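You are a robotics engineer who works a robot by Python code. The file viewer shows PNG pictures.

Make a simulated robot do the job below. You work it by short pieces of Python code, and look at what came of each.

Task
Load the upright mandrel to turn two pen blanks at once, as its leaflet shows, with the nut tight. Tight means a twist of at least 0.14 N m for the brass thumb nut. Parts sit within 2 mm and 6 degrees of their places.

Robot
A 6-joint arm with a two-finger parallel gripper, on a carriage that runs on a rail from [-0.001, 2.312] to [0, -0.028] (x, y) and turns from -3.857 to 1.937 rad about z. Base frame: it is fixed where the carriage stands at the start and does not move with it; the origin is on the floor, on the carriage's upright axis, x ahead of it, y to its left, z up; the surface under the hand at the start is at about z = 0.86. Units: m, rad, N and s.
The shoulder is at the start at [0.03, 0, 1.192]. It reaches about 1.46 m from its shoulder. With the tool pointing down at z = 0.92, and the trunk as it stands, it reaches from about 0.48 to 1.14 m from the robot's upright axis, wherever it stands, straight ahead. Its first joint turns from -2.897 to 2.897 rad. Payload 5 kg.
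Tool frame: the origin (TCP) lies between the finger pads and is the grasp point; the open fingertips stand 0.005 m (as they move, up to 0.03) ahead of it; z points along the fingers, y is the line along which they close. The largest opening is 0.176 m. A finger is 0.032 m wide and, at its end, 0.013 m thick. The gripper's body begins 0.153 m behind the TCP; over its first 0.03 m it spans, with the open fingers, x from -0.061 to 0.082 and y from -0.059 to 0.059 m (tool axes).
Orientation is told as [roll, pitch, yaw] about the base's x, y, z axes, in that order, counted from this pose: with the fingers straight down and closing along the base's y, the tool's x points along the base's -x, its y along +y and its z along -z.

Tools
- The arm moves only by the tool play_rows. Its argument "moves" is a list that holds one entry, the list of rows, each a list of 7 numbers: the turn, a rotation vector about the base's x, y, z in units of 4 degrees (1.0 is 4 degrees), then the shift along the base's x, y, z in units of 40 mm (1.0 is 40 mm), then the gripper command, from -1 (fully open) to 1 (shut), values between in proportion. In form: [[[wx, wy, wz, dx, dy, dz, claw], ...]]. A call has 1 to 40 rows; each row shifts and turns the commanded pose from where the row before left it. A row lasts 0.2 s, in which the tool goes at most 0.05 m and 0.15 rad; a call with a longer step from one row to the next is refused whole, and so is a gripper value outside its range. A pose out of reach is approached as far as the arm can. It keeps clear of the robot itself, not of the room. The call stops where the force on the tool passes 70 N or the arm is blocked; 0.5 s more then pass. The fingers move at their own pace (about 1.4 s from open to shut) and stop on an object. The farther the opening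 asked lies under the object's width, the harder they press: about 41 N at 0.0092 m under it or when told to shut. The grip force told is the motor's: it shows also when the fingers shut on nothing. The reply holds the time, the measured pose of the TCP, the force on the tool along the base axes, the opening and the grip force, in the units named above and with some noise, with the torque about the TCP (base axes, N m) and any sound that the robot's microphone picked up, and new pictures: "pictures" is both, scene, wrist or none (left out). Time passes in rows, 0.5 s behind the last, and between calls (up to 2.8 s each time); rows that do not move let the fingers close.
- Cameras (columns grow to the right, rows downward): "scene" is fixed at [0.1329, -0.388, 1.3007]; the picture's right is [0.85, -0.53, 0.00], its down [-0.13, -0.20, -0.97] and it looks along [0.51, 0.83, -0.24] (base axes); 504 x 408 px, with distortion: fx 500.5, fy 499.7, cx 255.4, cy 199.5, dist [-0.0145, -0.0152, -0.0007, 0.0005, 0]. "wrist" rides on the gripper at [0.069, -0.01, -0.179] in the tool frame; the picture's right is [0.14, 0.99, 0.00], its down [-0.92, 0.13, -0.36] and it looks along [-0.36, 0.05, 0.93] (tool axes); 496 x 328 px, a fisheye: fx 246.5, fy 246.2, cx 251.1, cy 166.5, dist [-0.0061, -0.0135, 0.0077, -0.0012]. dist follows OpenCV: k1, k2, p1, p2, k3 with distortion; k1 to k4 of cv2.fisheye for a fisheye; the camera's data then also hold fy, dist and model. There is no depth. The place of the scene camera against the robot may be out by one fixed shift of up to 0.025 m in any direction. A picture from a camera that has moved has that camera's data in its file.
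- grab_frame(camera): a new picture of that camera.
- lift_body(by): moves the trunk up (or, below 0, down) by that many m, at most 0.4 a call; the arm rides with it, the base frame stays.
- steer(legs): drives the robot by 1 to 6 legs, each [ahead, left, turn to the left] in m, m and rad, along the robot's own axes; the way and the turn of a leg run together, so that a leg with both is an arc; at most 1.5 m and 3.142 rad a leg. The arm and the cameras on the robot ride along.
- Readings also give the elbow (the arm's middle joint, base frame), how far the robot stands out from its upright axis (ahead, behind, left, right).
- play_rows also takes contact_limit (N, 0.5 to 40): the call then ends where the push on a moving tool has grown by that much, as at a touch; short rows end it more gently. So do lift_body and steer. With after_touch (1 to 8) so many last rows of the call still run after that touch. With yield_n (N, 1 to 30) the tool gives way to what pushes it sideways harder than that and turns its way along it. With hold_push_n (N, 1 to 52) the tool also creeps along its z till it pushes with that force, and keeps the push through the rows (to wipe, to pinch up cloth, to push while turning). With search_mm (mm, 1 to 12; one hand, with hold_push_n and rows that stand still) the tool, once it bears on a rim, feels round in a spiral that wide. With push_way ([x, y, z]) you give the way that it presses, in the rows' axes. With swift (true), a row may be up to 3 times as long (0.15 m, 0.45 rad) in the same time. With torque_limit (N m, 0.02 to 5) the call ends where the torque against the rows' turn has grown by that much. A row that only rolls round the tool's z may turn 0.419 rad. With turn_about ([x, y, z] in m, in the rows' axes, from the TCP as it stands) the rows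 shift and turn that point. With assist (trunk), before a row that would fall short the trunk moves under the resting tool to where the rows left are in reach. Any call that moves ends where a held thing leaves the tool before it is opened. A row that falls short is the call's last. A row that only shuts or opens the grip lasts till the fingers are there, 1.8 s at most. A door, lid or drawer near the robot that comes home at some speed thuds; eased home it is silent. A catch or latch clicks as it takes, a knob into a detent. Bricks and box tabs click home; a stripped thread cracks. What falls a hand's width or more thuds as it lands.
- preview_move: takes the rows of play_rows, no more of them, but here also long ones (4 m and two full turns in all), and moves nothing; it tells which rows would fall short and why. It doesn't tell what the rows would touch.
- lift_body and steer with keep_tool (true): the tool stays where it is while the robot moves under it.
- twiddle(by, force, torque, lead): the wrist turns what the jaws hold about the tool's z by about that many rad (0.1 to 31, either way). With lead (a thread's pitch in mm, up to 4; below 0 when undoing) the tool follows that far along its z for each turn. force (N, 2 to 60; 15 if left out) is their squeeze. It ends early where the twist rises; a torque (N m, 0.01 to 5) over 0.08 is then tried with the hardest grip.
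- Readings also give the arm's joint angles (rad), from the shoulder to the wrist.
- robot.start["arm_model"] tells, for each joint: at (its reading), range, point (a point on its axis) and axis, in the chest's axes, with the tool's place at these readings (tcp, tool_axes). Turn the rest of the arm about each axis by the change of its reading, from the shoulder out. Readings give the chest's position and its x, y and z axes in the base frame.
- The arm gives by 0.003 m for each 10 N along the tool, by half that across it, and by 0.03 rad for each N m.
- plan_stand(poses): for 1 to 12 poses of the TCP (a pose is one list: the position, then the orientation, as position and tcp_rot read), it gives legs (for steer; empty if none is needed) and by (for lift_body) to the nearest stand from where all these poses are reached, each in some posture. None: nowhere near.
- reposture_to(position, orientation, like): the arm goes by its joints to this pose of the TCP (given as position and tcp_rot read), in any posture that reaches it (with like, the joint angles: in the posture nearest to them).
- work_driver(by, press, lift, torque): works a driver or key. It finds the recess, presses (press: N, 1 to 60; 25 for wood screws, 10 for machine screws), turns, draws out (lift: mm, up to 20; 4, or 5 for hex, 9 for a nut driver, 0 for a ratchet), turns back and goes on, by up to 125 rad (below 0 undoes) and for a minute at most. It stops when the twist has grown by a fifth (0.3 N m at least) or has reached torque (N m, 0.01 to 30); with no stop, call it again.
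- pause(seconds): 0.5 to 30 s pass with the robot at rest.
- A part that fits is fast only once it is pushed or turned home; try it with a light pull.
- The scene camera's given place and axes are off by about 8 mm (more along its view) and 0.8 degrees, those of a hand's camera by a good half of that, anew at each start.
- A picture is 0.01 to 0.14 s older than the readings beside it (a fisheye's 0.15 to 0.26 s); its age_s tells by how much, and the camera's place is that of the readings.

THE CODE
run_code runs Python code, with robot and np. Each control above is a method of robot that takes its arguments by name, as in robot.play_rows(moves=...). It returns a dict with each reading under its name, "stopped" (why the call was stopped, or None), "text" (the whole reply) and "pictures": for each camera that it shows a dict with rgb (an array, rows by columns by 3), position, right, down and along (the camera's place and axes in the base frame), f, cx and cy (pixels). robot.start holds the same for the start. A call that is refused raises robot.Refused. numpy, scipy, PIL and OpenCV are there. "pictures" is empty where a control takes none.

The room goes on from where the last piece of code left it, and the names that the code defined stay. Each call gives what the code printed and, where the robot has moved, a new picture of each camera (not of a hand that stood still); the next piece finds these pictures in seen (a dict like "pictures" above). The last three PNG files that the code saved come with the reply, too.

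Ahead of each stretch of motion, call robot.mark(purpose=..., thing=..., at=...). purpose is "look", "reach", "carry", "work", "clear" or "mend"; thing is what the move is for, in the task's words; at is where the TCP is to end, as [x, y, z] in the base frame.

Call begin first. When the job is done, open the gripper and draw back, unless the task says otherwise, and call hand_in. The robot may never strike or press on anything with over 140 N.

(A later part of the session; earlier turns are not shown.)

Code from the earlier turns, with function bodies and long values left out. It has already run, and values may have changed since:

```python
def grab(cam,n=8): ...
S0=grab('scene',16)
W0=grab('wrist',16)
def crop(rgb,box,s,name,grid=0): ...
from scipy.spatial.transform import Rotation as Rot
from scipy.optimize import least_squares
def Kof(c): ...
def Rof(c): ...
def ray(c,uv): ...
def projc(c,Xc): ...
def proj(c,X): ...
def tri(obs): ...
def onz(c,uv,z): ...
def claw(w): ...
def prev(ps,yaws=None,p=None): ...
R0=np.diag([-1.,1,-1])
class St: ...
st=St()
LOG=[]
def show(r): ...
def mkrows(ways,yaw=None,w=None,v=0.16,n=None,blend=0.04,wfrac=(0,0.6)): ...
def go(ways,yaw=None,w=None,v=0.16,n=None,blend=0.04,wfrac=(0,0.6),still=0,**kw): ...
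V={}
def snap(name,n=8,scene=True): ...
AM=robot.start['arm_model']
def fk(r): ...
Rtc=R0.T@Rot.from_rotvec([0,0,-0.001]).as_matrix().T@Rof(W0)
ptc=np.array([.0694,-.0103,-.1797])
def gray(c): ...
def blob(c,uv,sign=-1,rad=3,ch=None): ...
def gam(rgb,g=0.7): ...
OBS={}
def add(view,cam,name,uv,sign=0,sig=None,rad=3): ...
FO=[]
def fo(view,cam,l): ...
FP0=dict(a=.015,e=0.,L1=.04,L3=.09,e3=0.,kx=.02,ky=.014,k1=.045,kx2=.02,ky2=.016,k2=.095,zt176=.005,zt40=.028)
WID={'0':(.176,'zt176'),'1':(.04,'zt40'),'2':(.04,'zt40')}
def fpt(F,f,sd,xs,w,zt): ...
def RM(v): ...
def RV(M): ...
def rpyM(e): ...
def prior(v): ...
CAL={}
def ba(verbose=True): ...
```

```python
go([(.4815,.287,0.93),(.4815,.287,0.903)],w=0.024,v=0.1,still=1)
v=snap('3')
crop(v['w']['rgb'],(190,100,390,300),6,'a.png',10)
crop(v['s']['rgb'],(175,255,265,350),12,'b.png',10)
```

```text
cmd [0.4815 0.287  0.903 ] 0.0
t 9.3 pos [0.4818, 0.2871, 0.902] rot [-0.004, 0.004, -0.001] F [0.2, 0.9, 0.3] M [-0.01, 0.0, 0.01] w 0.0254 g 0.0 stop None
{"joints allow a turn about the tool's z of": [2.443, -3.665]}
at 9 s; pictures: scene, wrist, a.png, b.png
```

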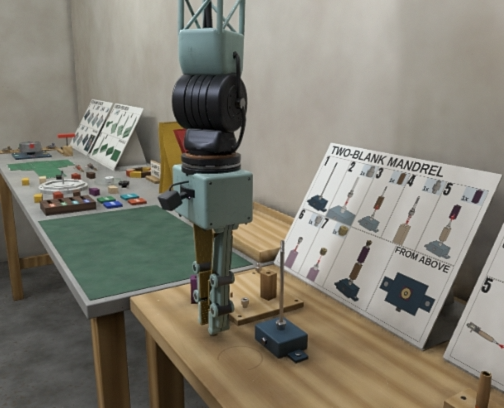

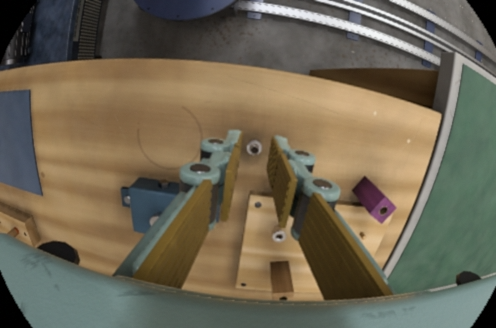

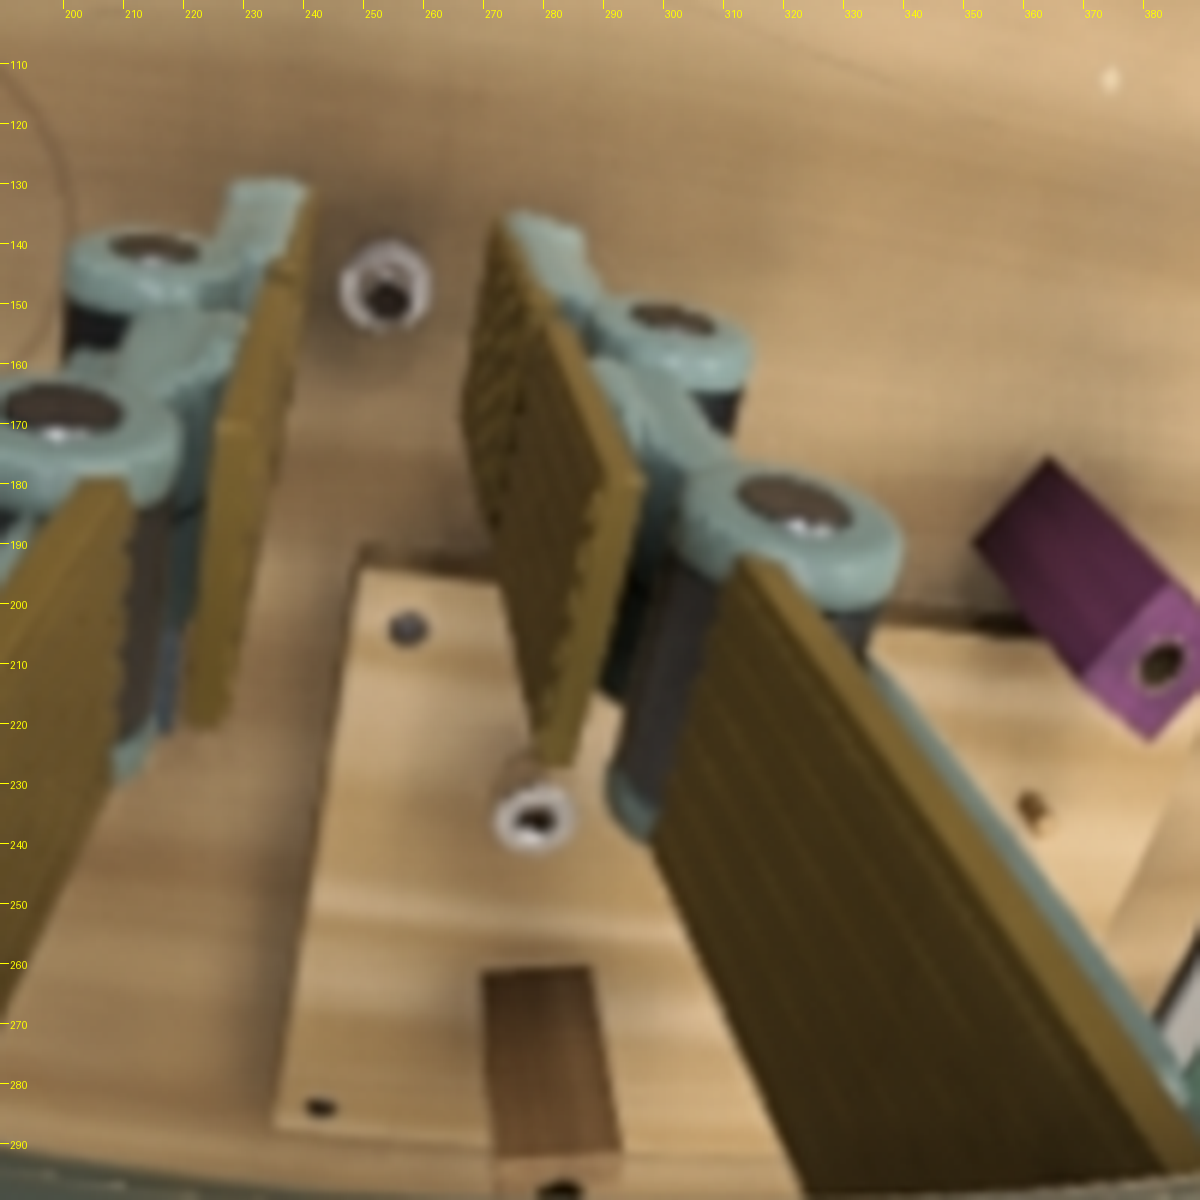

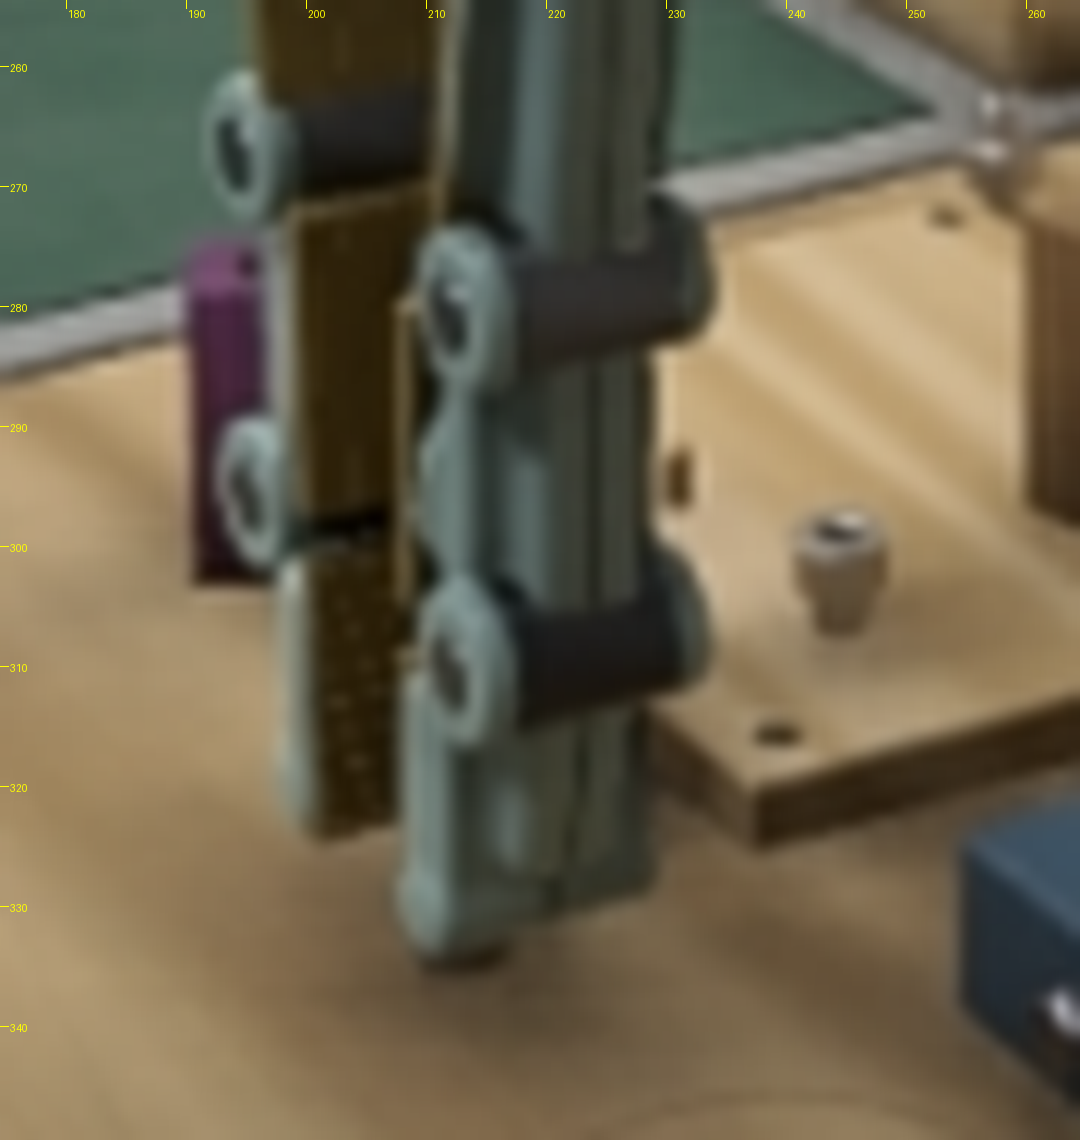

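```python
for n,uv,s in [('b1',(254,149.4),0),('purple',(383.1,210),0),('b3',(278.7,236),0),('s1',(257.5,204.2),-1),('s3',(243,284),-1),('d1',(374.6,112.5),1),('d2',(408.7,140.7),1),('knot',(44,177),-1)]: print(n,add('3','w',n,uv,s,rad=4))
fo('3','w',[('tip',-1,1,(242.2,131),.6),('m',-1,-1,(226.7,221),.6),('K1',-1,1,(215.3,141),.4),('K2',-1,1,(200,167.7),.4),('tip',1,1,(271.5,135.7),.6),('tip',1,-1,(266.2,168),.6),('m',1,-1,(279.3,227.3),.6),('K1',1,1,(301.5,152.7),.4),('K2',1,1,(321.8,183.6),.4)])
fo('3','s',[('K1',-1,1,(211.9,310),.4),('K2',-1,1,(211.9,280.3),.5),('K1',1,1,(194.9,295.7),.4),('K2',1,1,(194,267),.4),('tip',1,1,(201.8,324.3),.5)])
FP0['zt25']=.029; WID['3']=(.0254,'zt25')
del OBS[('0','s')]['boltA']
ba()
def C(view,cam):
    c=dict(V[view][cam])
    if cam=='s': p,R=CAL['sc']
    else:
        T=CAL['T'].get(view) or V[view].get('T') or prior(V[view]); p,R=T[0]+T[1]@CAL['he'][0],T[1]@CAL['he'][1]
    c['position']=p; c['right'],c['down'],c['along']=R.T; return c
def zat(c,uv,xy):
    d=ray(c,uv); t=((np.array(xy)-c['position'][:2])@d[:2])/(d[:2]@d[:2]); return c['position']+t*d
cs=C('0','s'); X=CAL['X']
u=np.array(X['b1'][:2]-cs['position'][:2]); u/=np.linalg.norm(u)
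print('b1 bottom',zat(cs,(212.6,335.6),X['b1'][:2]-u*.0068),'shoulder',zat(cs,(212.6,331.3),X['b1'][:2]-u*.0068))
u=np.array(X['purple'][:2]-cs['position'][:2]); u/=np.linalg.norm(u)
print('purple bottom',zat(cs,(196.3,303),X['purple'][:2]-u*.0105))
```

```text
b1 [254.  149.4]
purple [383.1 210. ]
b3 [278.7 236. ]
s1 [257.569  204.8321]
s3 [242.9306 284.1408]
d1 [374.6217 112.5964]
d2 [408.2007 140.6958]
knot [ 42.0146 175.    ]
cost 69.39063621295534 185
he [-0.0037 -0.0025  0.0012 -0.003  -0.0082 -0.0015] [0.0003 0.0003 0.0011 0.0015 0.0017 0.0011]
sc [ 0.0173  0.0093 -0.0214 -0.0146  0.003   0.002 ] [0.0016 0.0016 0.0026 0.0025 0.0021 0.0021]
{'a': np.float64(0.0155), 'e': np.float64(0.0005), 'L1': np.float64(0.0416), 'L3': np.float64(0.0906), 'e3': np.float64(0.0026), 'kx': np.float64(0.0168), 'ky': np.float64(0.018), 'k1': np.float64(0.0442), 'kx2': np.float64(0.0169), 'ky2': np.float64(0.0191), 'k2': np.float64(0.0944), 'zt176': np.float64(0.0049), 'zt40': np.float64(0.0293), 'zt25': np.float64(0.0288)}
0 [0.775  0.0794 1.2608] minus cmd [ 0.0002  0.0002 -0.0009] [ 0.0004  0.0004 -0.0001]
1 [0.5512 0.2047 1.1197] minus cmd [-0.0018 -0.0003 -0.0003] [-0.0025  0.0001 -0.0025]
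2 [0.4731 0.2868 0.9916] minus cmd [-0.0009 -0.0002  0.0016] [-0.0032 -0.003  -0.0027]
3 [0.4814 0.2878 0.9024] minus cmd [-0.0001  0.0008 -0.0006] [-0.0027  0.0047 -0.0017]
b1 [0.4807 0.287  0.8736] [0.0006 0.0005 0.0014]
purple [0.5108 0.4134 0.9058] [0.0005 0.0007 0.0013]
b3 [0.5627 0.3241 0.885 ] [0.0006 0.0006 0.0014]
brown [0.621  0.3374 0.9181] [0.0006 0.0006 0.0013]
b2 [0.6809 0.4683 0.8794] [0.001  0.0014 0.0019]
rod [0.5583 0.2038 1.0321] [0.0005 0.0004 0.0013]
collar [0.5577 0.2035 0.8979] [0.0007 0.0007 0.0014]
s1 [0.5387 0.2992 0.8694] [0.0005 0.0005 0.0013]
s2 [0.6583 0.448  0.8713] [0.0007 0.001  0.0015]
s3 [0.6581 0.2989 0.8693] [0.0007 0.0006 0.0013]
s4 [0.5374 0.4482 0.8703] [0.0006 0.0009 0.0016]
boltA [0.558  0.1574 0.862 ] [0.0006 0.0005 0.0015]
boltB [0.5578 0.2506 0.8645] [0.0006 0.0006 0.0019]
d2 [0.4495 0.4522 0.8591] [0.0006 0.0012 0.0019]
sB [ 0.6587 -0.0562  0.8797] [0.0008 0.0008 0.0015]
knot [0.5551 0.0085 0.8564] [0.0007 0.0007 0.0014]
d1 [0.4293 0.4001 0.8599] [0.0005 0.0011 0.0024]
('0', 'w', ('d', -1, 1), array([0.4924, 1.4642]))
('0', 'w', ('d', -1, -1), array([1.2073, 0.6103]))
('0', 'w', ('m', -1, 1), array([-0.4998,  1.1794]))
('0', 'w', ('d', 1, -1), array([-1.1903,  0.388 ]))
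('0', 'w', ('m', 1, 1), array([-0.0399,  0.8761]))
('1', 'w', ('m', 1, -1), array([-0.7123, -0.0367]))
('2', 's', ('K1', -1, 1), array([ 0.272, -1.017]))
('3', 'w', ('tip', 1, 1), array([ 0.7118, -0.4486]))
('3', 's', ('tip', 1, 1), array([-1.1517, -0.3615]))
b1 bottom [0.4774 0.281  0.8586] shoulder [0.4775 0.281  0.8664]
purple bottom [0.5059 0.4041 0.8575]
at 9 s; pictures: none, as the robot has not moved
```

```python
def grip(w,still=1):
    c=claw(w); r=robot.play_rows(moves=[[[0,0,0,0,0,0,c]]*(1+still)]); st.c=c; st.r=r; LOG.append((st.p.copy(),st.yaw,r)); show(r); return r
go([(.4812,.2865,0.8885)],v=0.03,contact_limit=5)
grip(0)
v=snap('4')
crop(v['w']['rgb'],(205,110,305,210),10,'a.png',10)
crop(v['s']['rgb'],(175,265,265,360),10,'b.png',10)
```

```text
cmd [0.4813 0.2853 0.8884] -0.057295779513082325
t 10.9 pos [0.4813, 0.2853, 0.8884] rot [-0.002, 0.003, -0.001] F [1.3, 0.2, 2.7] M [0.03, -0.04, 0.01] w 0.0254 g 0.1 stop stopped in row 4: the force on the tool changed by as much as was asked; the commanded pose now lies on the row's line, as far along as the tool got
{"joints allow a turn about the tool's z of": [2.443, -3.665], 'stopped in row 4': "the force on the tool changed by as much as was asked; the commanded pose now lies on the row's line, as far along as the tool got"}
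t 11.9 pos [0.4812, 0.2853, 0.8885] rot [-0.002, 0.003, -0.001] F [-0.3, -0.6, 0.3] M [0.0, 0.01, 0.03] w 0.0134 g 40.9 stop None
{'mean force': [0.07, -0.13, 0.51], "joints allow a turn about the tool's z of": [2.443, -3.665]}
at 12 s; pictures: scene, wrist, a.png, b.png
```

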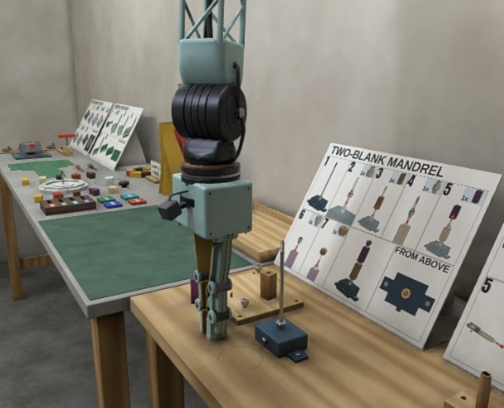

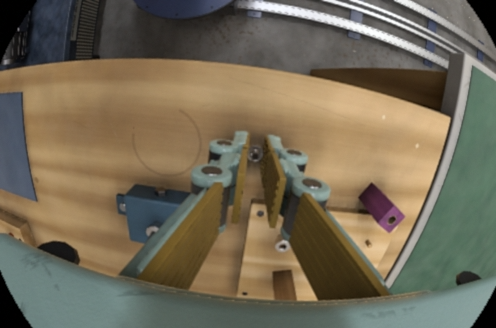

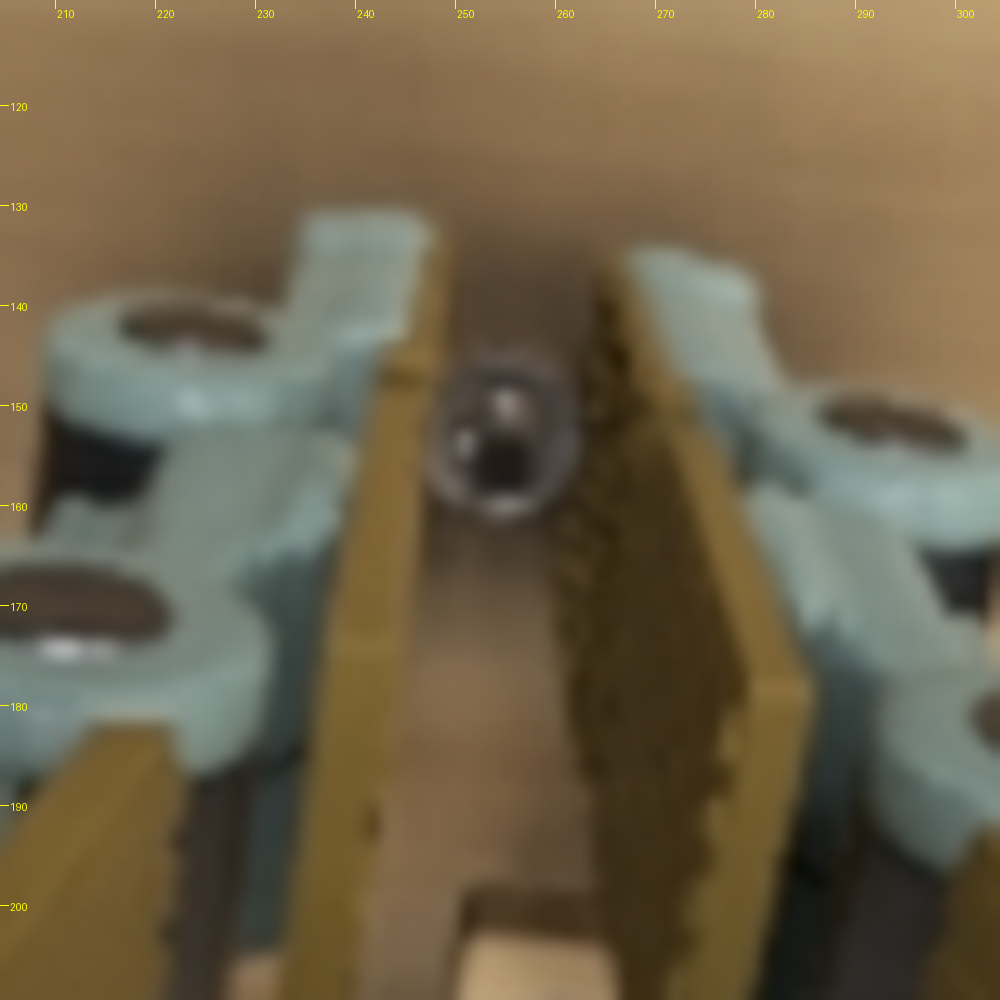

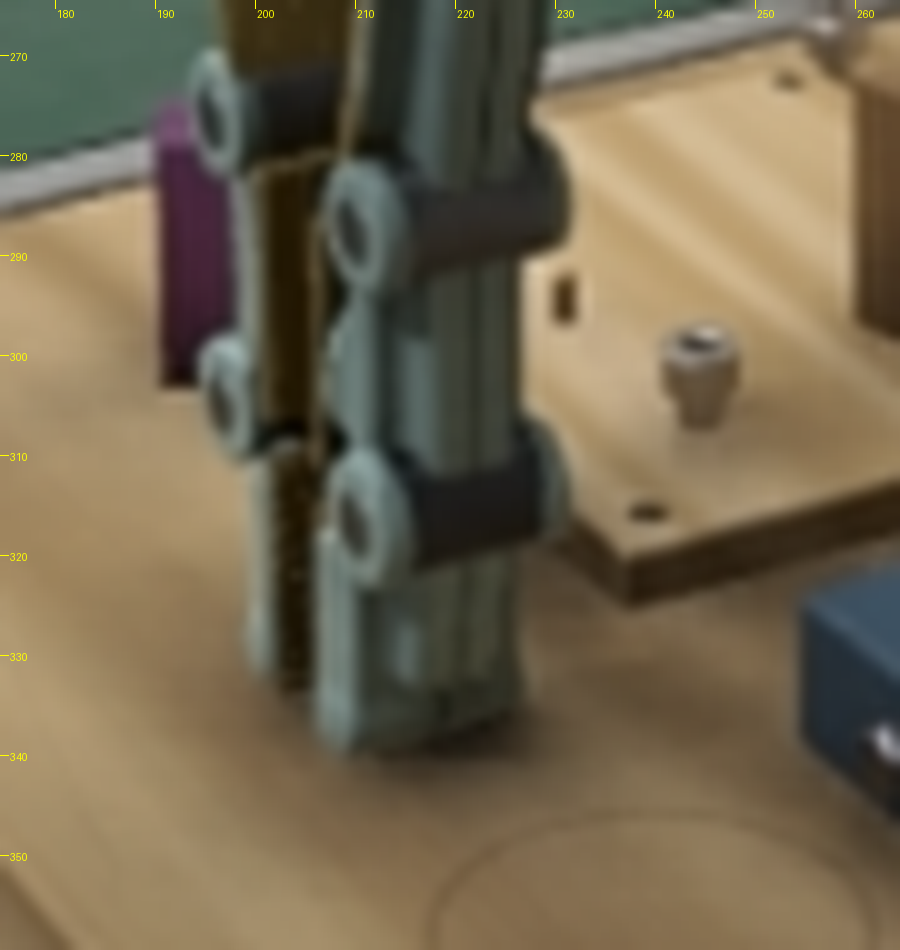

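```python
st.p=np.array([.4812,.2865,0.8885]); st.yaw=0.
def go(ways,yaw=None,w=None,v=0.16,n=None,blend=0.04,wfrac=(0,0.6),still=0,**kw):
    rows,p,y,c=mkrows(ways,yaw,w,v,n,blend,wfrac)
    rows+= [[0,0,0,0,0,0,c]]*still
    t=robot.preview_move(moves=[rows])['text']
    if not t.startswith('every'): print('NOT MOVED',t); raise RuntimeError(t)
    r=robot.play_rows(moves=[rows],**kw); st.r=r
    if r['stopped']:
        A=np.array(rows); Q=np.vstack([st.p,st.p+np.cumsum(A[:,3:6],0)*.04]); Y=np.r_[st.yaw,st.yaw+np.cumsum(A[:,2])*4]
        u=np.linspace(0,len(A),4000); QQ=np.array([np.interp(u,np.arange(len(Q)),Q[:,k]) for k in range(3)]).T
        i=np.argmin(np.linalg.norm(QQ-np.array(r['position']),axis=1)); p=QQ[i]; y=np.interp(u[i],np.arange(len(Q)),Y)
    st.p=p; st.yaw=y; st.c=c
    LOG.append((st.p.copy(),st.yaw,r)); print('cmd',st.p,st.yaw); show(r); return r
robot.mark(purpose='carry',thing='bottom bushing',at=[0.558,0.204,0.93])
go([(.4812,.2865,0.96),(.51,.255,1.09),(.5595,.204,1.09),(.5595,.204,1.067)],v=0.16,still=2)
v=snap('5')
crop(v['w']['rgb'],(195,70,405,240),6,'a.png',10)
crop(v['s']['rgb'],(240,160,330,270),10,'b.png',10)
```

```text
cmd [0.5595 0.204  1.067 ] 0.0
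t 15.2 pos [0.5582, 0.2019, 1.0685] rot [0.0, -0.001, -0.001] F [-0.2, -0.7, 0.4] M [0.04, 0.02, 0.02] w 0.0134 g 40.0 stop None
{'mean force': [-0.08, 0.2, -0.26], "joints allow a turn about the tool's z of": [2.618, -3.316]}
at 15 s; pictures: scene, wrist, a.png, b.png
```

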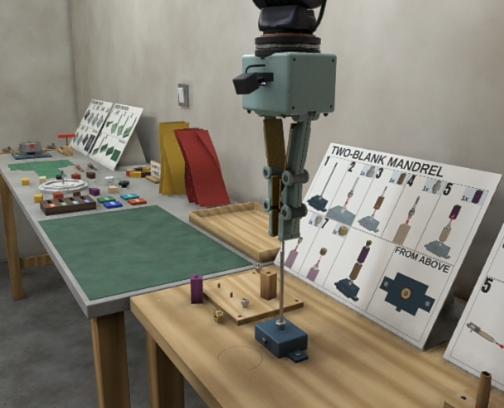

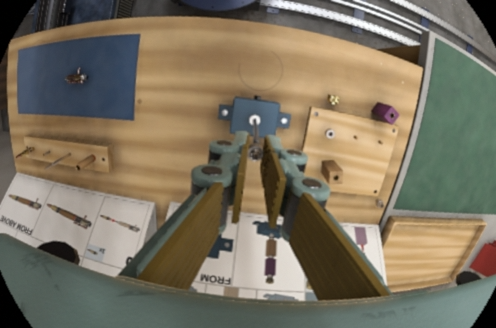

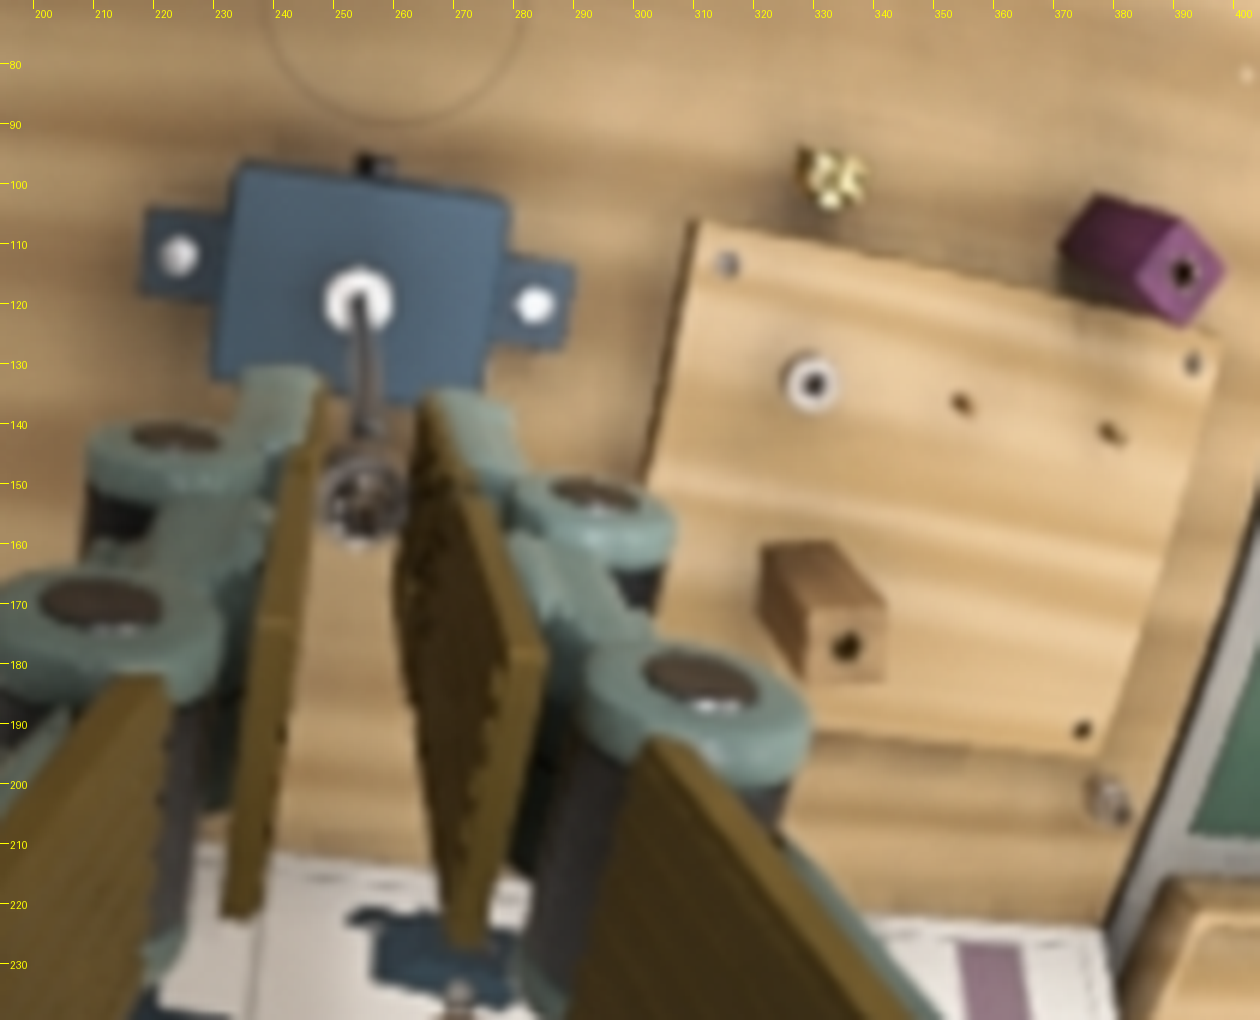

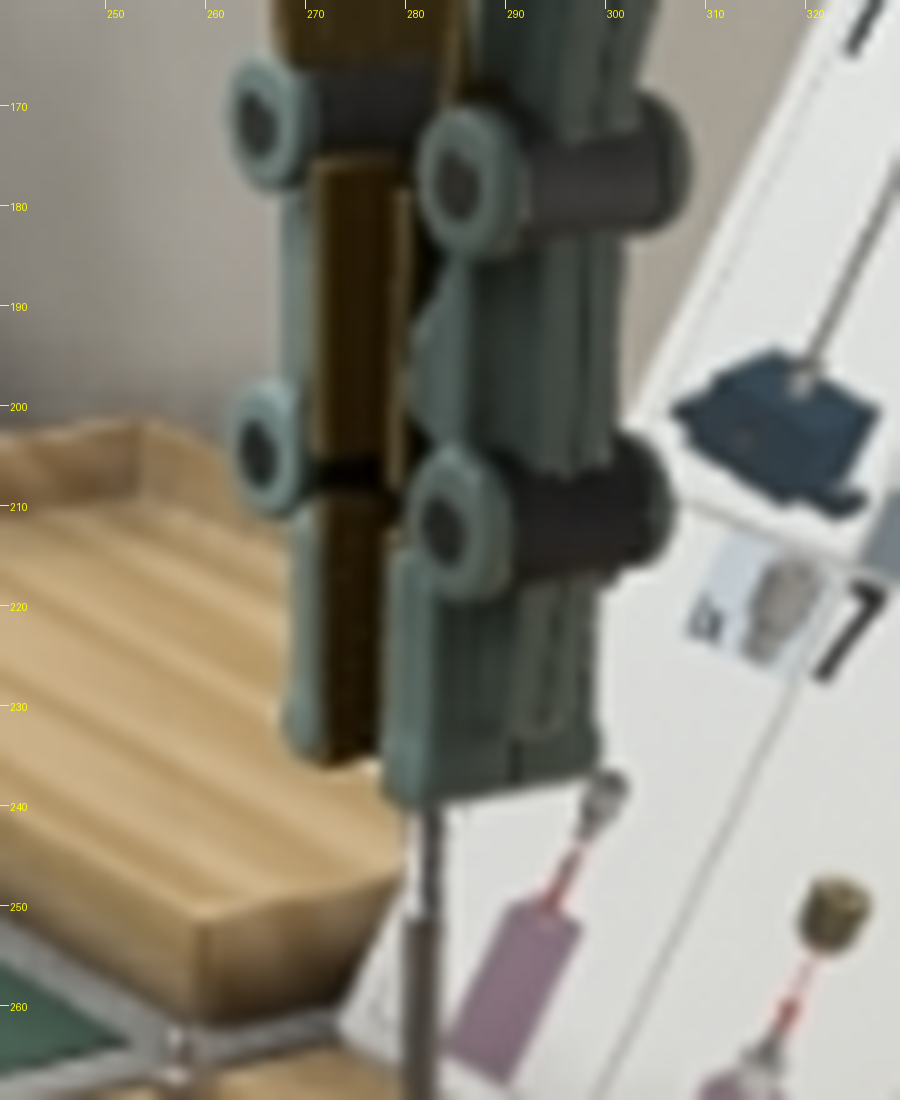

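```python
SG=dict(purple=-1,b3=-1,brown=-1,s1=-1,s2=-1,s3=-1,s4=-1,boltA=1,boltB=1,d1=1,d2=1,knot=-1,sB=-1,rod=1)
def auto(view,names):
    c=C(view,'w'); out={}
    for n in names:
        u=proj(c,CAL['X'][n]); b=blob(c,u,SG[n],3); out[n]=b-u
    m=np.median(list(out.values()),0)
    for n in names:
        u=proj(c,CAL['X'][n])+m; b=blob(c,u,SG[n],3)
        if np.abs(b-u).max()<1.3: OBS.setdefault((view,'w'),{})[n]=(b,.2)
        else: print('rej',n,b-u)
def darkc(c,uv,rx=3.2,ry=4.5):
    g=c['rgb'][...,1]; x0,y0=uv
    for it in range(3):
        xs,ys=np.meshgrid(np.arange(int(x0)-8,int(x0)+9),np.arange(int(y0)-8,int(y0)+9)); m=np.hypot((xs-x0)/rx,(ys-y0)/ry)<=1
        z=g[ys[m],xs[m]]; lo=np.percentile(z,10); hi=np.percentile(z,70); w=np.clip((hi-z)/(hi-lo),0,1)
        x0,y0=(xs[m]*w).sum()/w.sum(),(ys[m]*w).sum()/w.sum()
    return np.array([x0,y0])
OBS[('3','w')].pop('knot')
auto('4',['s1','s3','d1','d2','b3']); auto('5',['purple','b3','brown','s1','s2','s4','boltA','boltB','d1','d2','knot','sB'])
add('5','w','collar',(254.2,119.6),sig=.25); add('5','w','b2',(381.5,204.8))
c=V['5']['s']
fo('5','s',[('K1',-1,1,darkc(c,(283.9,212.3)),.3),('K2',-1,1,darkc(c,(285.3,178.3)),.3),('K1',1,1,darkc(c,(265.3,204.7)),.3),('K2',1,1,darkc(c,(265,172.2)),.3)])
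fo('5','w',[('K1',-1,1,(223.9,142.4),.4),('K2',-1,1,(211.2,170),.4),('K1',1,1,(293.7,152),.4),('K2',1,1,(311.3,182.8),.4)])
fo('4','s',[('K1',-1,1,(209.8,317),.4),('K2',-1,1,(209.6,287.6),.4),('K1',1,1,(196.5,304.8),.4),('K2',1,1,(195.7,276),.4)])
FP0['zt13']=.0285; WID['4']=WID['5']=(.0134,'zt13')
ba()
def intool(uv,z):
    c=dict(W0); c['position']=CAL['he'][0]; c['right'],c['down'],c['along']=CAL['he'][1].T; return onz(c,uv,z)
def totool(view,X): T=CAL['T'][view]; return (np.array(X)-T[0])@T[1]
print('bush shoulder',intool((254.8,153.0),.0215),'top',intool((254.7,155.6),.014))
print('rod in tool',totool('5',CAL['X']['rod']))
crop(V['5']['w']['rgb'],(235,108,275,168),18,'a.png',5)
c=C('5','w'); print([proj(c,[*CAL['X']['rod'][:2],z]) for z in [1.032,1.015,1.0,.96]])
```

```text
cost 80.87089562331974 245
he [-0.0039 -0.0024  0.0012 -0.0025 -0.007  -0.0013] [0.0003 0.0002 0.0011 0.0013 0.0015 0.0011]
sc [ 0.0177  0.0097 -0.0221 -0.0136  0.0022  0.0024] [0.0014 0.0014 0.0023 0.0022 0.0019 0.0019]
{'a': np.float64(0.0155), 'e': np.float64(0.0005), 'L1': np.float64(0.0416), 'L3': np.float64(0.0907), 'e3': np.float64(0.0025), 'kx': np.float64(0.0168), 'ky': np.float64(0.0179), 'k1': np.float64(0.0444), 'kx2': np.float64(0.0169), 'ky2': np.float64(0.019), 'k2': np.float64(0.0944), 'zt176': np.float64(0.0049), 'zt40': np.float64(0.0294), 'zt25': np.float64(0.0288), 'zt13': np.float64(0.0277)}
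0 [0.775  0.0795 1.261 ] minus cmd [ 0.0002  0.0003 -0.0007] [0.0004 0.0003 0.0001]
1 [0.5513 0.2048 1.12  ] minus cmd [-0.0017 -0.0002  0.    ] [-0.0026 -0.0004 -0.0025]
2 [0.4731 0.2866 0.9922] minus cmd [-0.0009 -0.0004  0.0022] [-0.0032 -0.0043 -0.0029]
3 [0.4815 0.2877 0.9031] minus cmd [0.     0.0007 0.0001] [-0.0028  0.0042 -0.0008]
4 [0.4805 0.2854 0.8888] minus cmd [-0.0008  0.0001  0.0004] [-0.0016  0.0023 -0.002 ]
5 [0.5583 0.2019 1.0673] minus cmd [-0.0012 -0.0021  0.0003] [-0.0004  0.0001 -0.0013]
b1 [0.4807 0.2868 0.8745] [0.0005 0.0004 0.0014]
purple [0.5107 0.4129 0.9067] [0.0004 0.0006 0.0013]
b3 [0.5627 0.324  0.8858] [0.0005 0.0004 0.0013]
brown [0.6209 0.3371 0.919 ] [0.0005 0.0005 0.0012]
b2 [0.6803 0.468  0.8805] [0.0009 0.0013 0.0018]
rod [0.5582 0.2038 1.0326] [0.0004 0.0004 0.0013]
collar [0.5574 0.2033 0.8988] [0.0005 0.0005 0.0014]
s1 [0.5385 0.2989 0.8703] [0.0004 0.0004 0.0012]
s2 [0.6577 0.4475 0.8723] [0.0007 0.0008 0.0015]
s3 [0.6577 0.2986 0.8705] [0.0006 0.0005 0.0012]
s4 [0.5372 0.4476 0.8713] [0.0005 0.0008 0.0015]
boltA [0.5578 0.1573 0.863 ] [0.0005 0.0004 0.0014]
boltB [0.5576 0.2505 0.8657] [0.0005 0.0005 0.0018]
d2 [0.4495 0.452  0.8597] [0.0005 0.0009 0.0016]
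sB [ 0.6584 -0.0561  0.8809] [0.0007 0.0007 0.0015]
knot [0.5547 0.0081 0.8569] [0.0006 0.0007 0.0015]
d1 [0.4293 0.3995 0.8613] [0.0004 0.0009 0.0018]
('0', 'w', ('d', -1, 1), array([0.4678, 1.4131]))
('0', 'w', ('d', -1, -1), array([1.1704, 0.5942]))
('0', 'w', ('m', -1, 1), array([-0.5655,  1.0316]))
('0', 'w', ('d', 1, -1), array([-1.1429,  0.3879]))
('0', 'w', ('m', 1, 1), array([0.0343, 0.7646]))
('1', 'w', ('m', 1, -1), array([-0.7898, -0.0787]))
('2', 's', ('K1', -1, 1), array([ 0.1548, -1.1946]))
('3', 'w', ('tip', 1, 1), array([ 0.7045, -0.4061]))
('3', 's', ('tip', 1, 1), array([-1.0614, -0.3068]))
bush shoulder [-0.0004  0.0001  0.0215] top [-0.0002 -0.0002  0.014 ]
rod in tool [0.     0.0019 0.0348]
[array([256.6239, 148.0328]), array([256.2351, 142.8381]), array([255.932 , 138.8075]), array([255.2657, 130.0073])]
at 15 s; pictures: a.png
```

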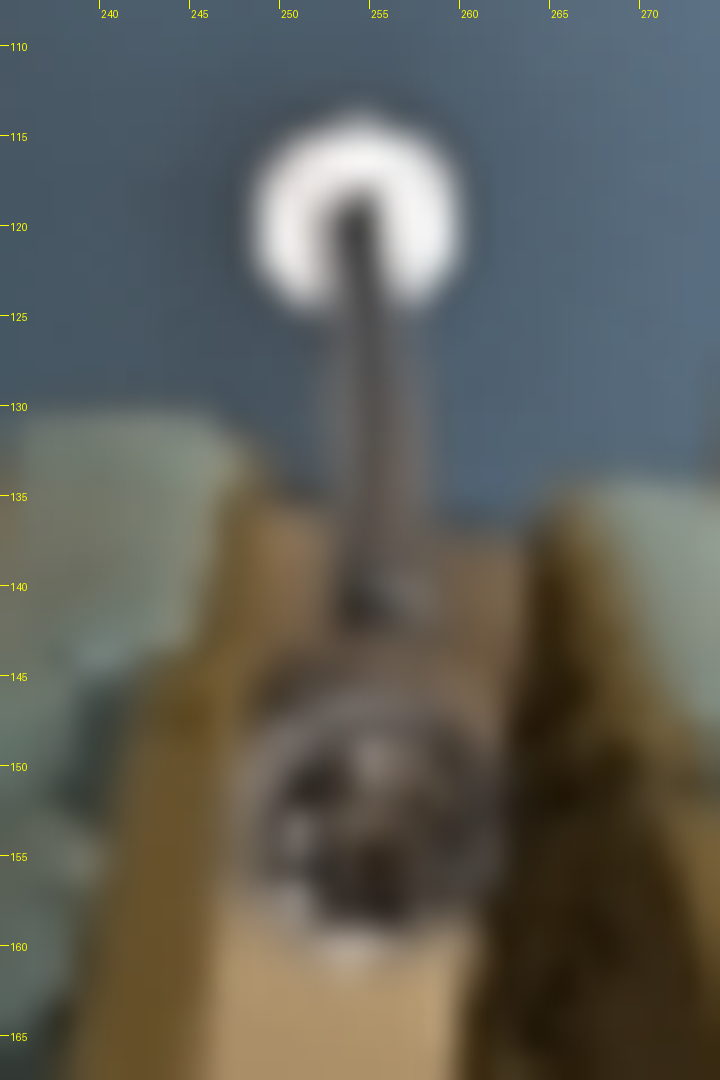

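```python
def locate(view,names,w,zt,kn=None,verbose=True):
    # pose of the tool from fixed landmarks (and knuckles in the scene picture)
    v=V[view]; pr=prior(v); v['T']=pr; CAL['T'].pop(view,None); c=C(view,'w'); X=CAL['X']; he=CAL['he']
    m=np.median([blob(c,proj(c,X[n]),SG[n])-proj(c,X[n]) for n in names],0); ob={}
    for n in names:
        u=proj(c,X[n])+m; b=blob(c,u,SG[n])
        if np.abs(b-u).max()<1.3: ob[n]=b
        else: print('rej',n)
    kn=[('K1',-1),('K2',-1),('K1',1),('K2',1)] if kn is None else kn
    cs=C(view,'s'); KP=np.array([fpt(CAL['F'],f,sd,1,w,zt) for f,sd in kn]).reshape(-1,3)
    KU=np.array([darkc(cs,proj(cs,pr[0]+pr[1]@k)) for k in KP])
    def res(x):
        p,R=pr[0]+x[:3],RM(x[3:])@pr[1]
        e=projc(c,(np.array([X[n] for n in ob])-p-R@he[0])@(R@he[1]))-np.array(list(ob.values()))
        o=[x[:3]/.0006,x[3:]/.0012,e.ravel()/.2]
        if len(KP): o.append((proj(cs,p+KP@R.T)-KU).ravel()/.3)
        return np.concatenate(o)
    s=least_squares(res,np.zeros(6),x_scale=.001,loss='soft_l1',f_scale=2)
    T=(pr[0]+s.x[:3],RM(s.x[3:])@pr[1]); v['T']=T; CAL['T'][view]=T; v['ob']=ob; v['kn']=list(zip(kn,KU))
    if verbose: print(view,'T',T[0],'minus cmd',T[0]-v['p'],RV(T[1]@R0.T),'rms',np.sqrt(np.mean(s.fun**2)).round(2),'rod in tool',totool(view,X['rod']))
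    return T
LM=['purple','b3','brown','s1','s2','s4','boltA','boltB','d1','d2','knot','sB']
locate('5',LM,.0134,.0277)
go([(.5598,.2053,1.0645)],n=2,still=2)
v=snap('6'); locate('6',LM,.0134,.0277)
```

```text
5 T [0.5583 0.2019 1.0673] minus cmd [-0.0012 -0.0021  0.0003] [-0.0004  0.0002 -0.0015] rms 0.73 rod in tool [0.0001 0.0019 0.0347]
cmd [0.5598 0.2053 1.0645] 0.0
t 16.1 pos [0.5577, 0.2033, 1.0658] rot [0.0, 0.001, -0.001] F [0.1, -0.4, 0.0] M [-0.02, -0.04, 0.01] w 0.0134 g 40.4 stop None
{'mean force': [-0.44, 0.27, -0.3], "joints allow a turn about the tool's z of": [2.618, -3.316]}
6 T [0.5581 0.2032 1.0652] minus cmd [-0.0017 -0.0021  0.0007] [-0.0007 -0.     -0.0024] rms 0.47 rod in tool [-0.0001  0.0006  0.0326]
at 16 s; pictures: scene, wrist
```

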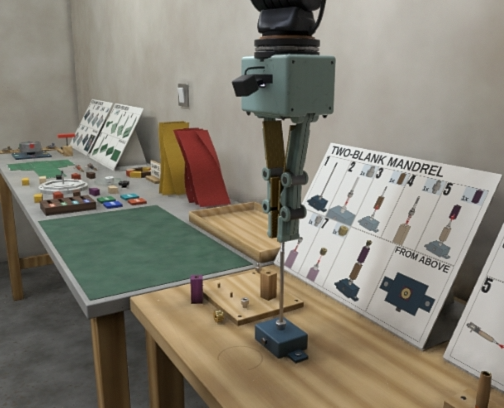

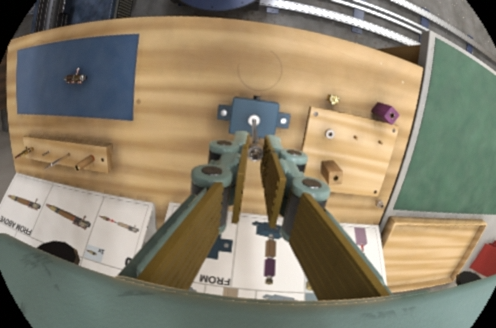

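```python
go([(.5598,.2059,1.063),(.5598,.2059,1.032)],v=0.02,blend=0.001,contact_limit=4)
v=snap('7'); locate('7',LM,.0134,.0277)
crop(v['w']['rgb'],(225,108,285,188),12,'a.png',5)
```

```text
cmd [0.5598 0.2058 1.063 ] 0.0
t 17.4 pos [0.5592, 0.2044, 1.0626] rot [0.0, 0.001, -0.001] F [-0.2, 0.4, -0.6] M [0.0, -0.02, -0.03] w 0.0134 g 40.4 stop stopped in row 4: the force on the tool changed by as much as was asked; the commanded pose now lies on the row's line, as far along as the tool got
{"joints allow a turn about the tool's z of": [2.618, -3.316], 'stopped in row 4': "the force on the tool changed by as much as was asked; the commanded pose now lies on the row's line, as far along as the tool got"}
7 T [0.5584 0.2041 1.0629] minus cmd [-0.0014 -0.0017 -0.    ] [-0.0001  0.0015 -0.0017] rms 0.5 rod in tool [ 0.0002 -0.0003  0.0303]
at 17 s; pictures: scene, wrist, a.png
```

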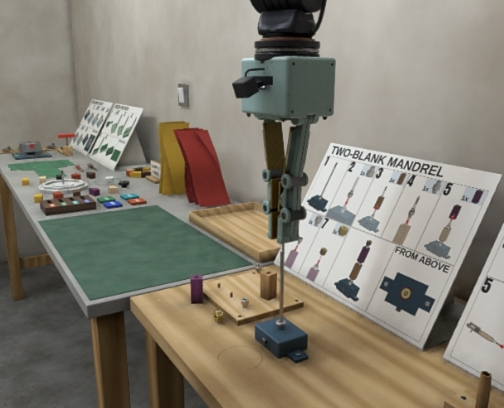

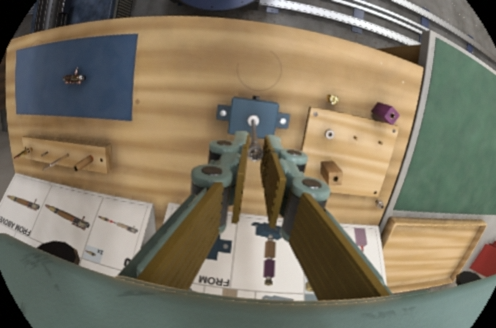

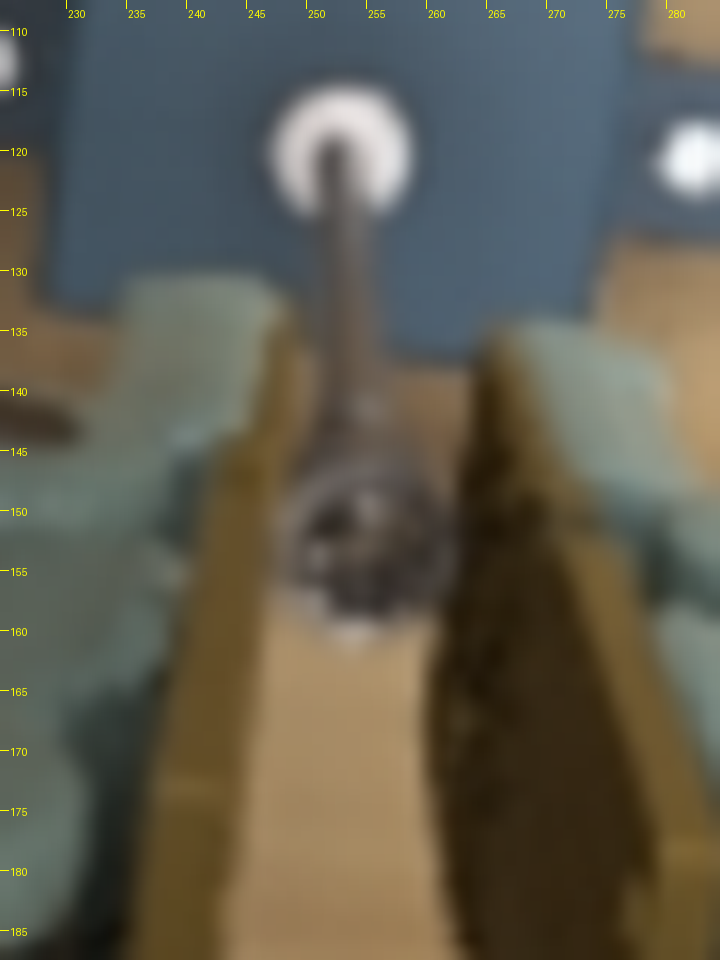

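```python
def search(mm=2,f=8,n=10,**kw):
    r=robot.play_rows(moves=[[[0,0,0,0,0,0,st.c]]*n],hold_push_n=f,search_mm=mm,**kw); st.r=r; st.p=np.array(r['position']); LOG.append((st.p.copy(),st.yaw,r)); show(r); return r
r=search(2,6); print(r['text'])
v=snap('8'); 
crop(v['w']['rgb'],(195,90,315,230),8,'a.png',5)
```

```text
t 25.9 pos [0.5564, 0.2035, 1.0028] rot [0.012, -0.017, -0.004] F [0.6, -0.8, -0.2] M [-0.02, -0.03, -0.02] w 0.0134 g 41.0 stop None
{'mean force': [-0.82, -0.36, 0.55], "joints allow a turn about the tool's z of": [2.618, -3.316], 'the tool went since the first touch': [-0.0017, -0.0008, -0.0596]}
t: 25.9
position: [0.5564, 0.2035, 1.0028]
tcp_rot: [0.012, -0.017, -0.004]
ft_force: [0.6, -0.8, -0.2]
mean force: [-0.82, -0.36, 0.55]
moment: [-0.02, -0.03, -0.02]
width: 0.0134
grip_force: 41.0
joint angles: [-0.367, 0.688, 0.0, 2.311, 0.023, 0.122, 0.349]
elbow: [0.4483, 0.1573, 1.7954]
joints allow a turn about the tool's z of: [2.618, -3.316]
the tool went since the first touch: [-0.0017, -0.0008, -0.0596]
trunk travel left (down, up): [-0.289, 0.061]
robot x, y, heading: [0.0009, 0.0029, -0.002]
stands out: [0.615, 0.247, 2.542, 0.258]
chest position: [-0.001, -0.0008, 1.3221]
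chest axes: [[1.0, 0.0, 0.0], [0.0, 1.0, 0.0], [0.0, 0.0, 1.0]]
at 26 s; pictures: scene, wrist, a.png
```

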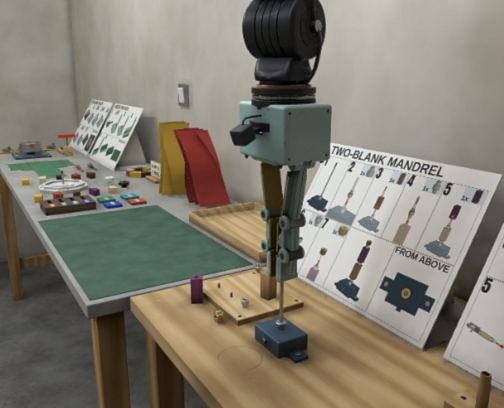

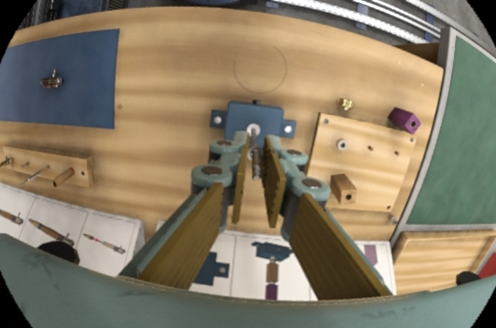

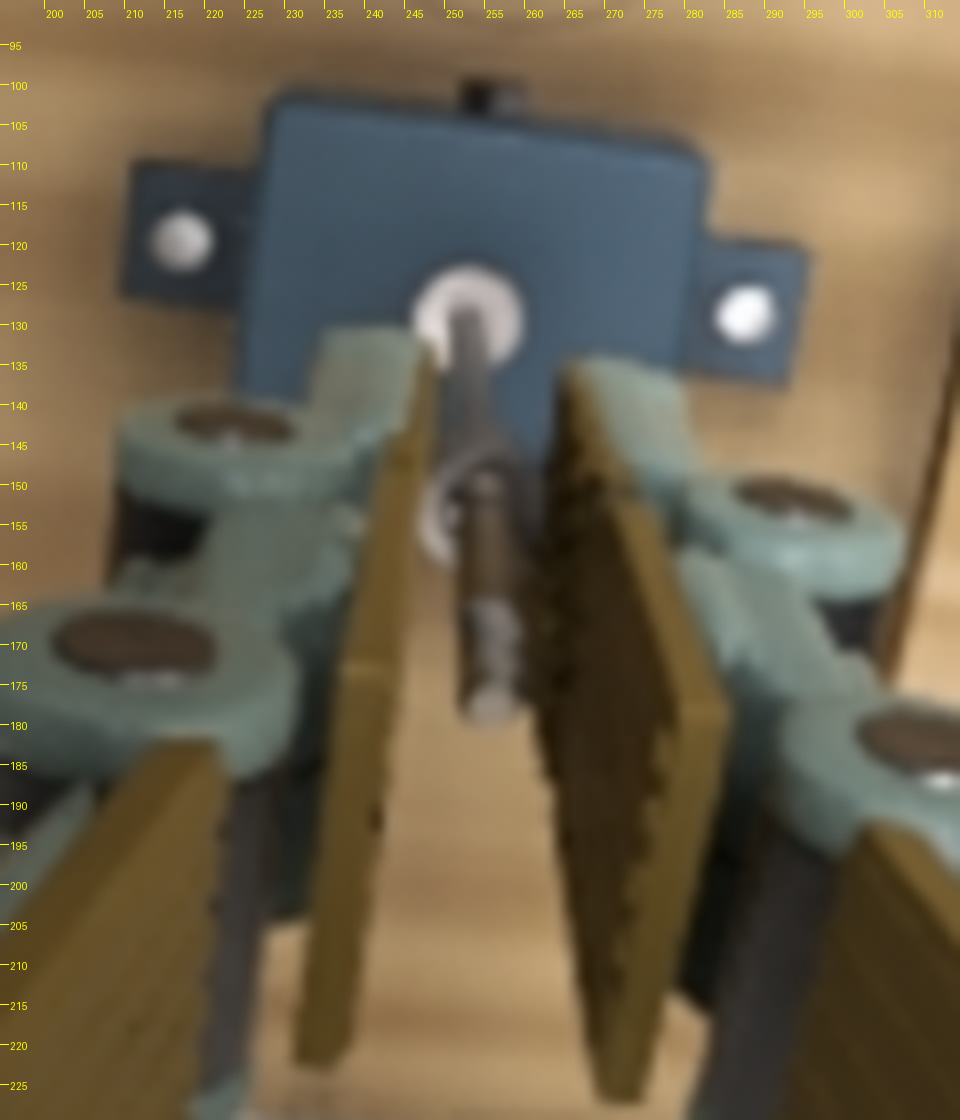

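```python
locate('8',LM,.0134,.0277)
T=CAL['T']['8']; print('bush centre world',T[0]+T[1]@np.array([-.0003,0,.0215]), 'rod top pred',proj(C('8','w'),CAL['X']['rod']),'collar',proj(C('8','w'),CAL['X']['collar']))
p=st.p.copy()
go([(p[0],p[1],0.925)],n=14,contact_limit=6)
```

```text
8 T [0.5563 0.2031 1.0035] minus cmd [-0.0001 -0.0004  0.0007] [ 0.0107 -0.0167 -0.0028] rms 0.81 rod in tool [-0.0025  0.001  -0.029 ]
bush centre world [0.5569 0.2034 0.982 ] rod top pred [256.8724 180.1758] collar [252.9395 129.6624]
cmd [0.5564 0.2035 0.994 ] 0.0
t 27.4 pos [0.5574, 0.204, 0.994] rot [0.009, -0.02, -0.003] F [-3.5, -0.7, -1.7] M [-0.02, -0.03, -0.01] w 0.0134 g 40.8 stop stopped in row 5: the force on the tool changed by as much as was asked; the commanded pose now lies on the row's line, as far along as the tool got
{"joints allow a turn about the tool's z of": [2.618, -3.316], 'stopped in row 5': "the force on the tool changed by as much as was asked; the commanded pose now lies on the row's line, as far along as the tool got"}
at 27 s; pictures: scene, wrist
```

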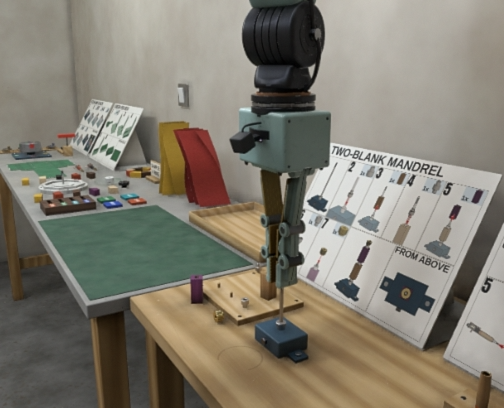

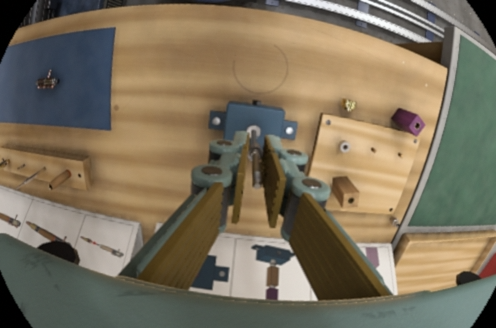

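```python
p=st.p.copy()
r=go([(p[0],p[1],0.926)],n=14,contact_limit=12,yield_n=2)
v=snap('9'); locate('9',['purple','b3','brown','s1','s2','s4','d1','d2','knot','sB'],.0134,.0277)
crop(v['w']['rgb'],(175,90,345,270),6,'a.png',10)
crop(v['s']['rgb'],(240,230,330,370),8,'b.png',10)
```

```text
cmd [0.5564 0.2035 0.926 ] 0.0
t 30.9 pos [0.5572, 0.2037, 0.9284] rot [0.006, -0.013, -0.003] F [-1.3, -1.2, 10.3] M [-0.05, 0.19, 0.01] w 0.0134 g 40.8 stop None
{"joints allow a turn about the tool's z of": [5.411, -6.109]}
9 T [0.5571 0.2036 0.9282] minus cmd [0.0007 0.0001 0.0022] [ 0.0076 -0.0131 -0.0027] rms 0.93 rod in tool [-0.0025  0.001  -0.1043]
at 31 s; pictures: scene, wrist, a.png, b.png
```

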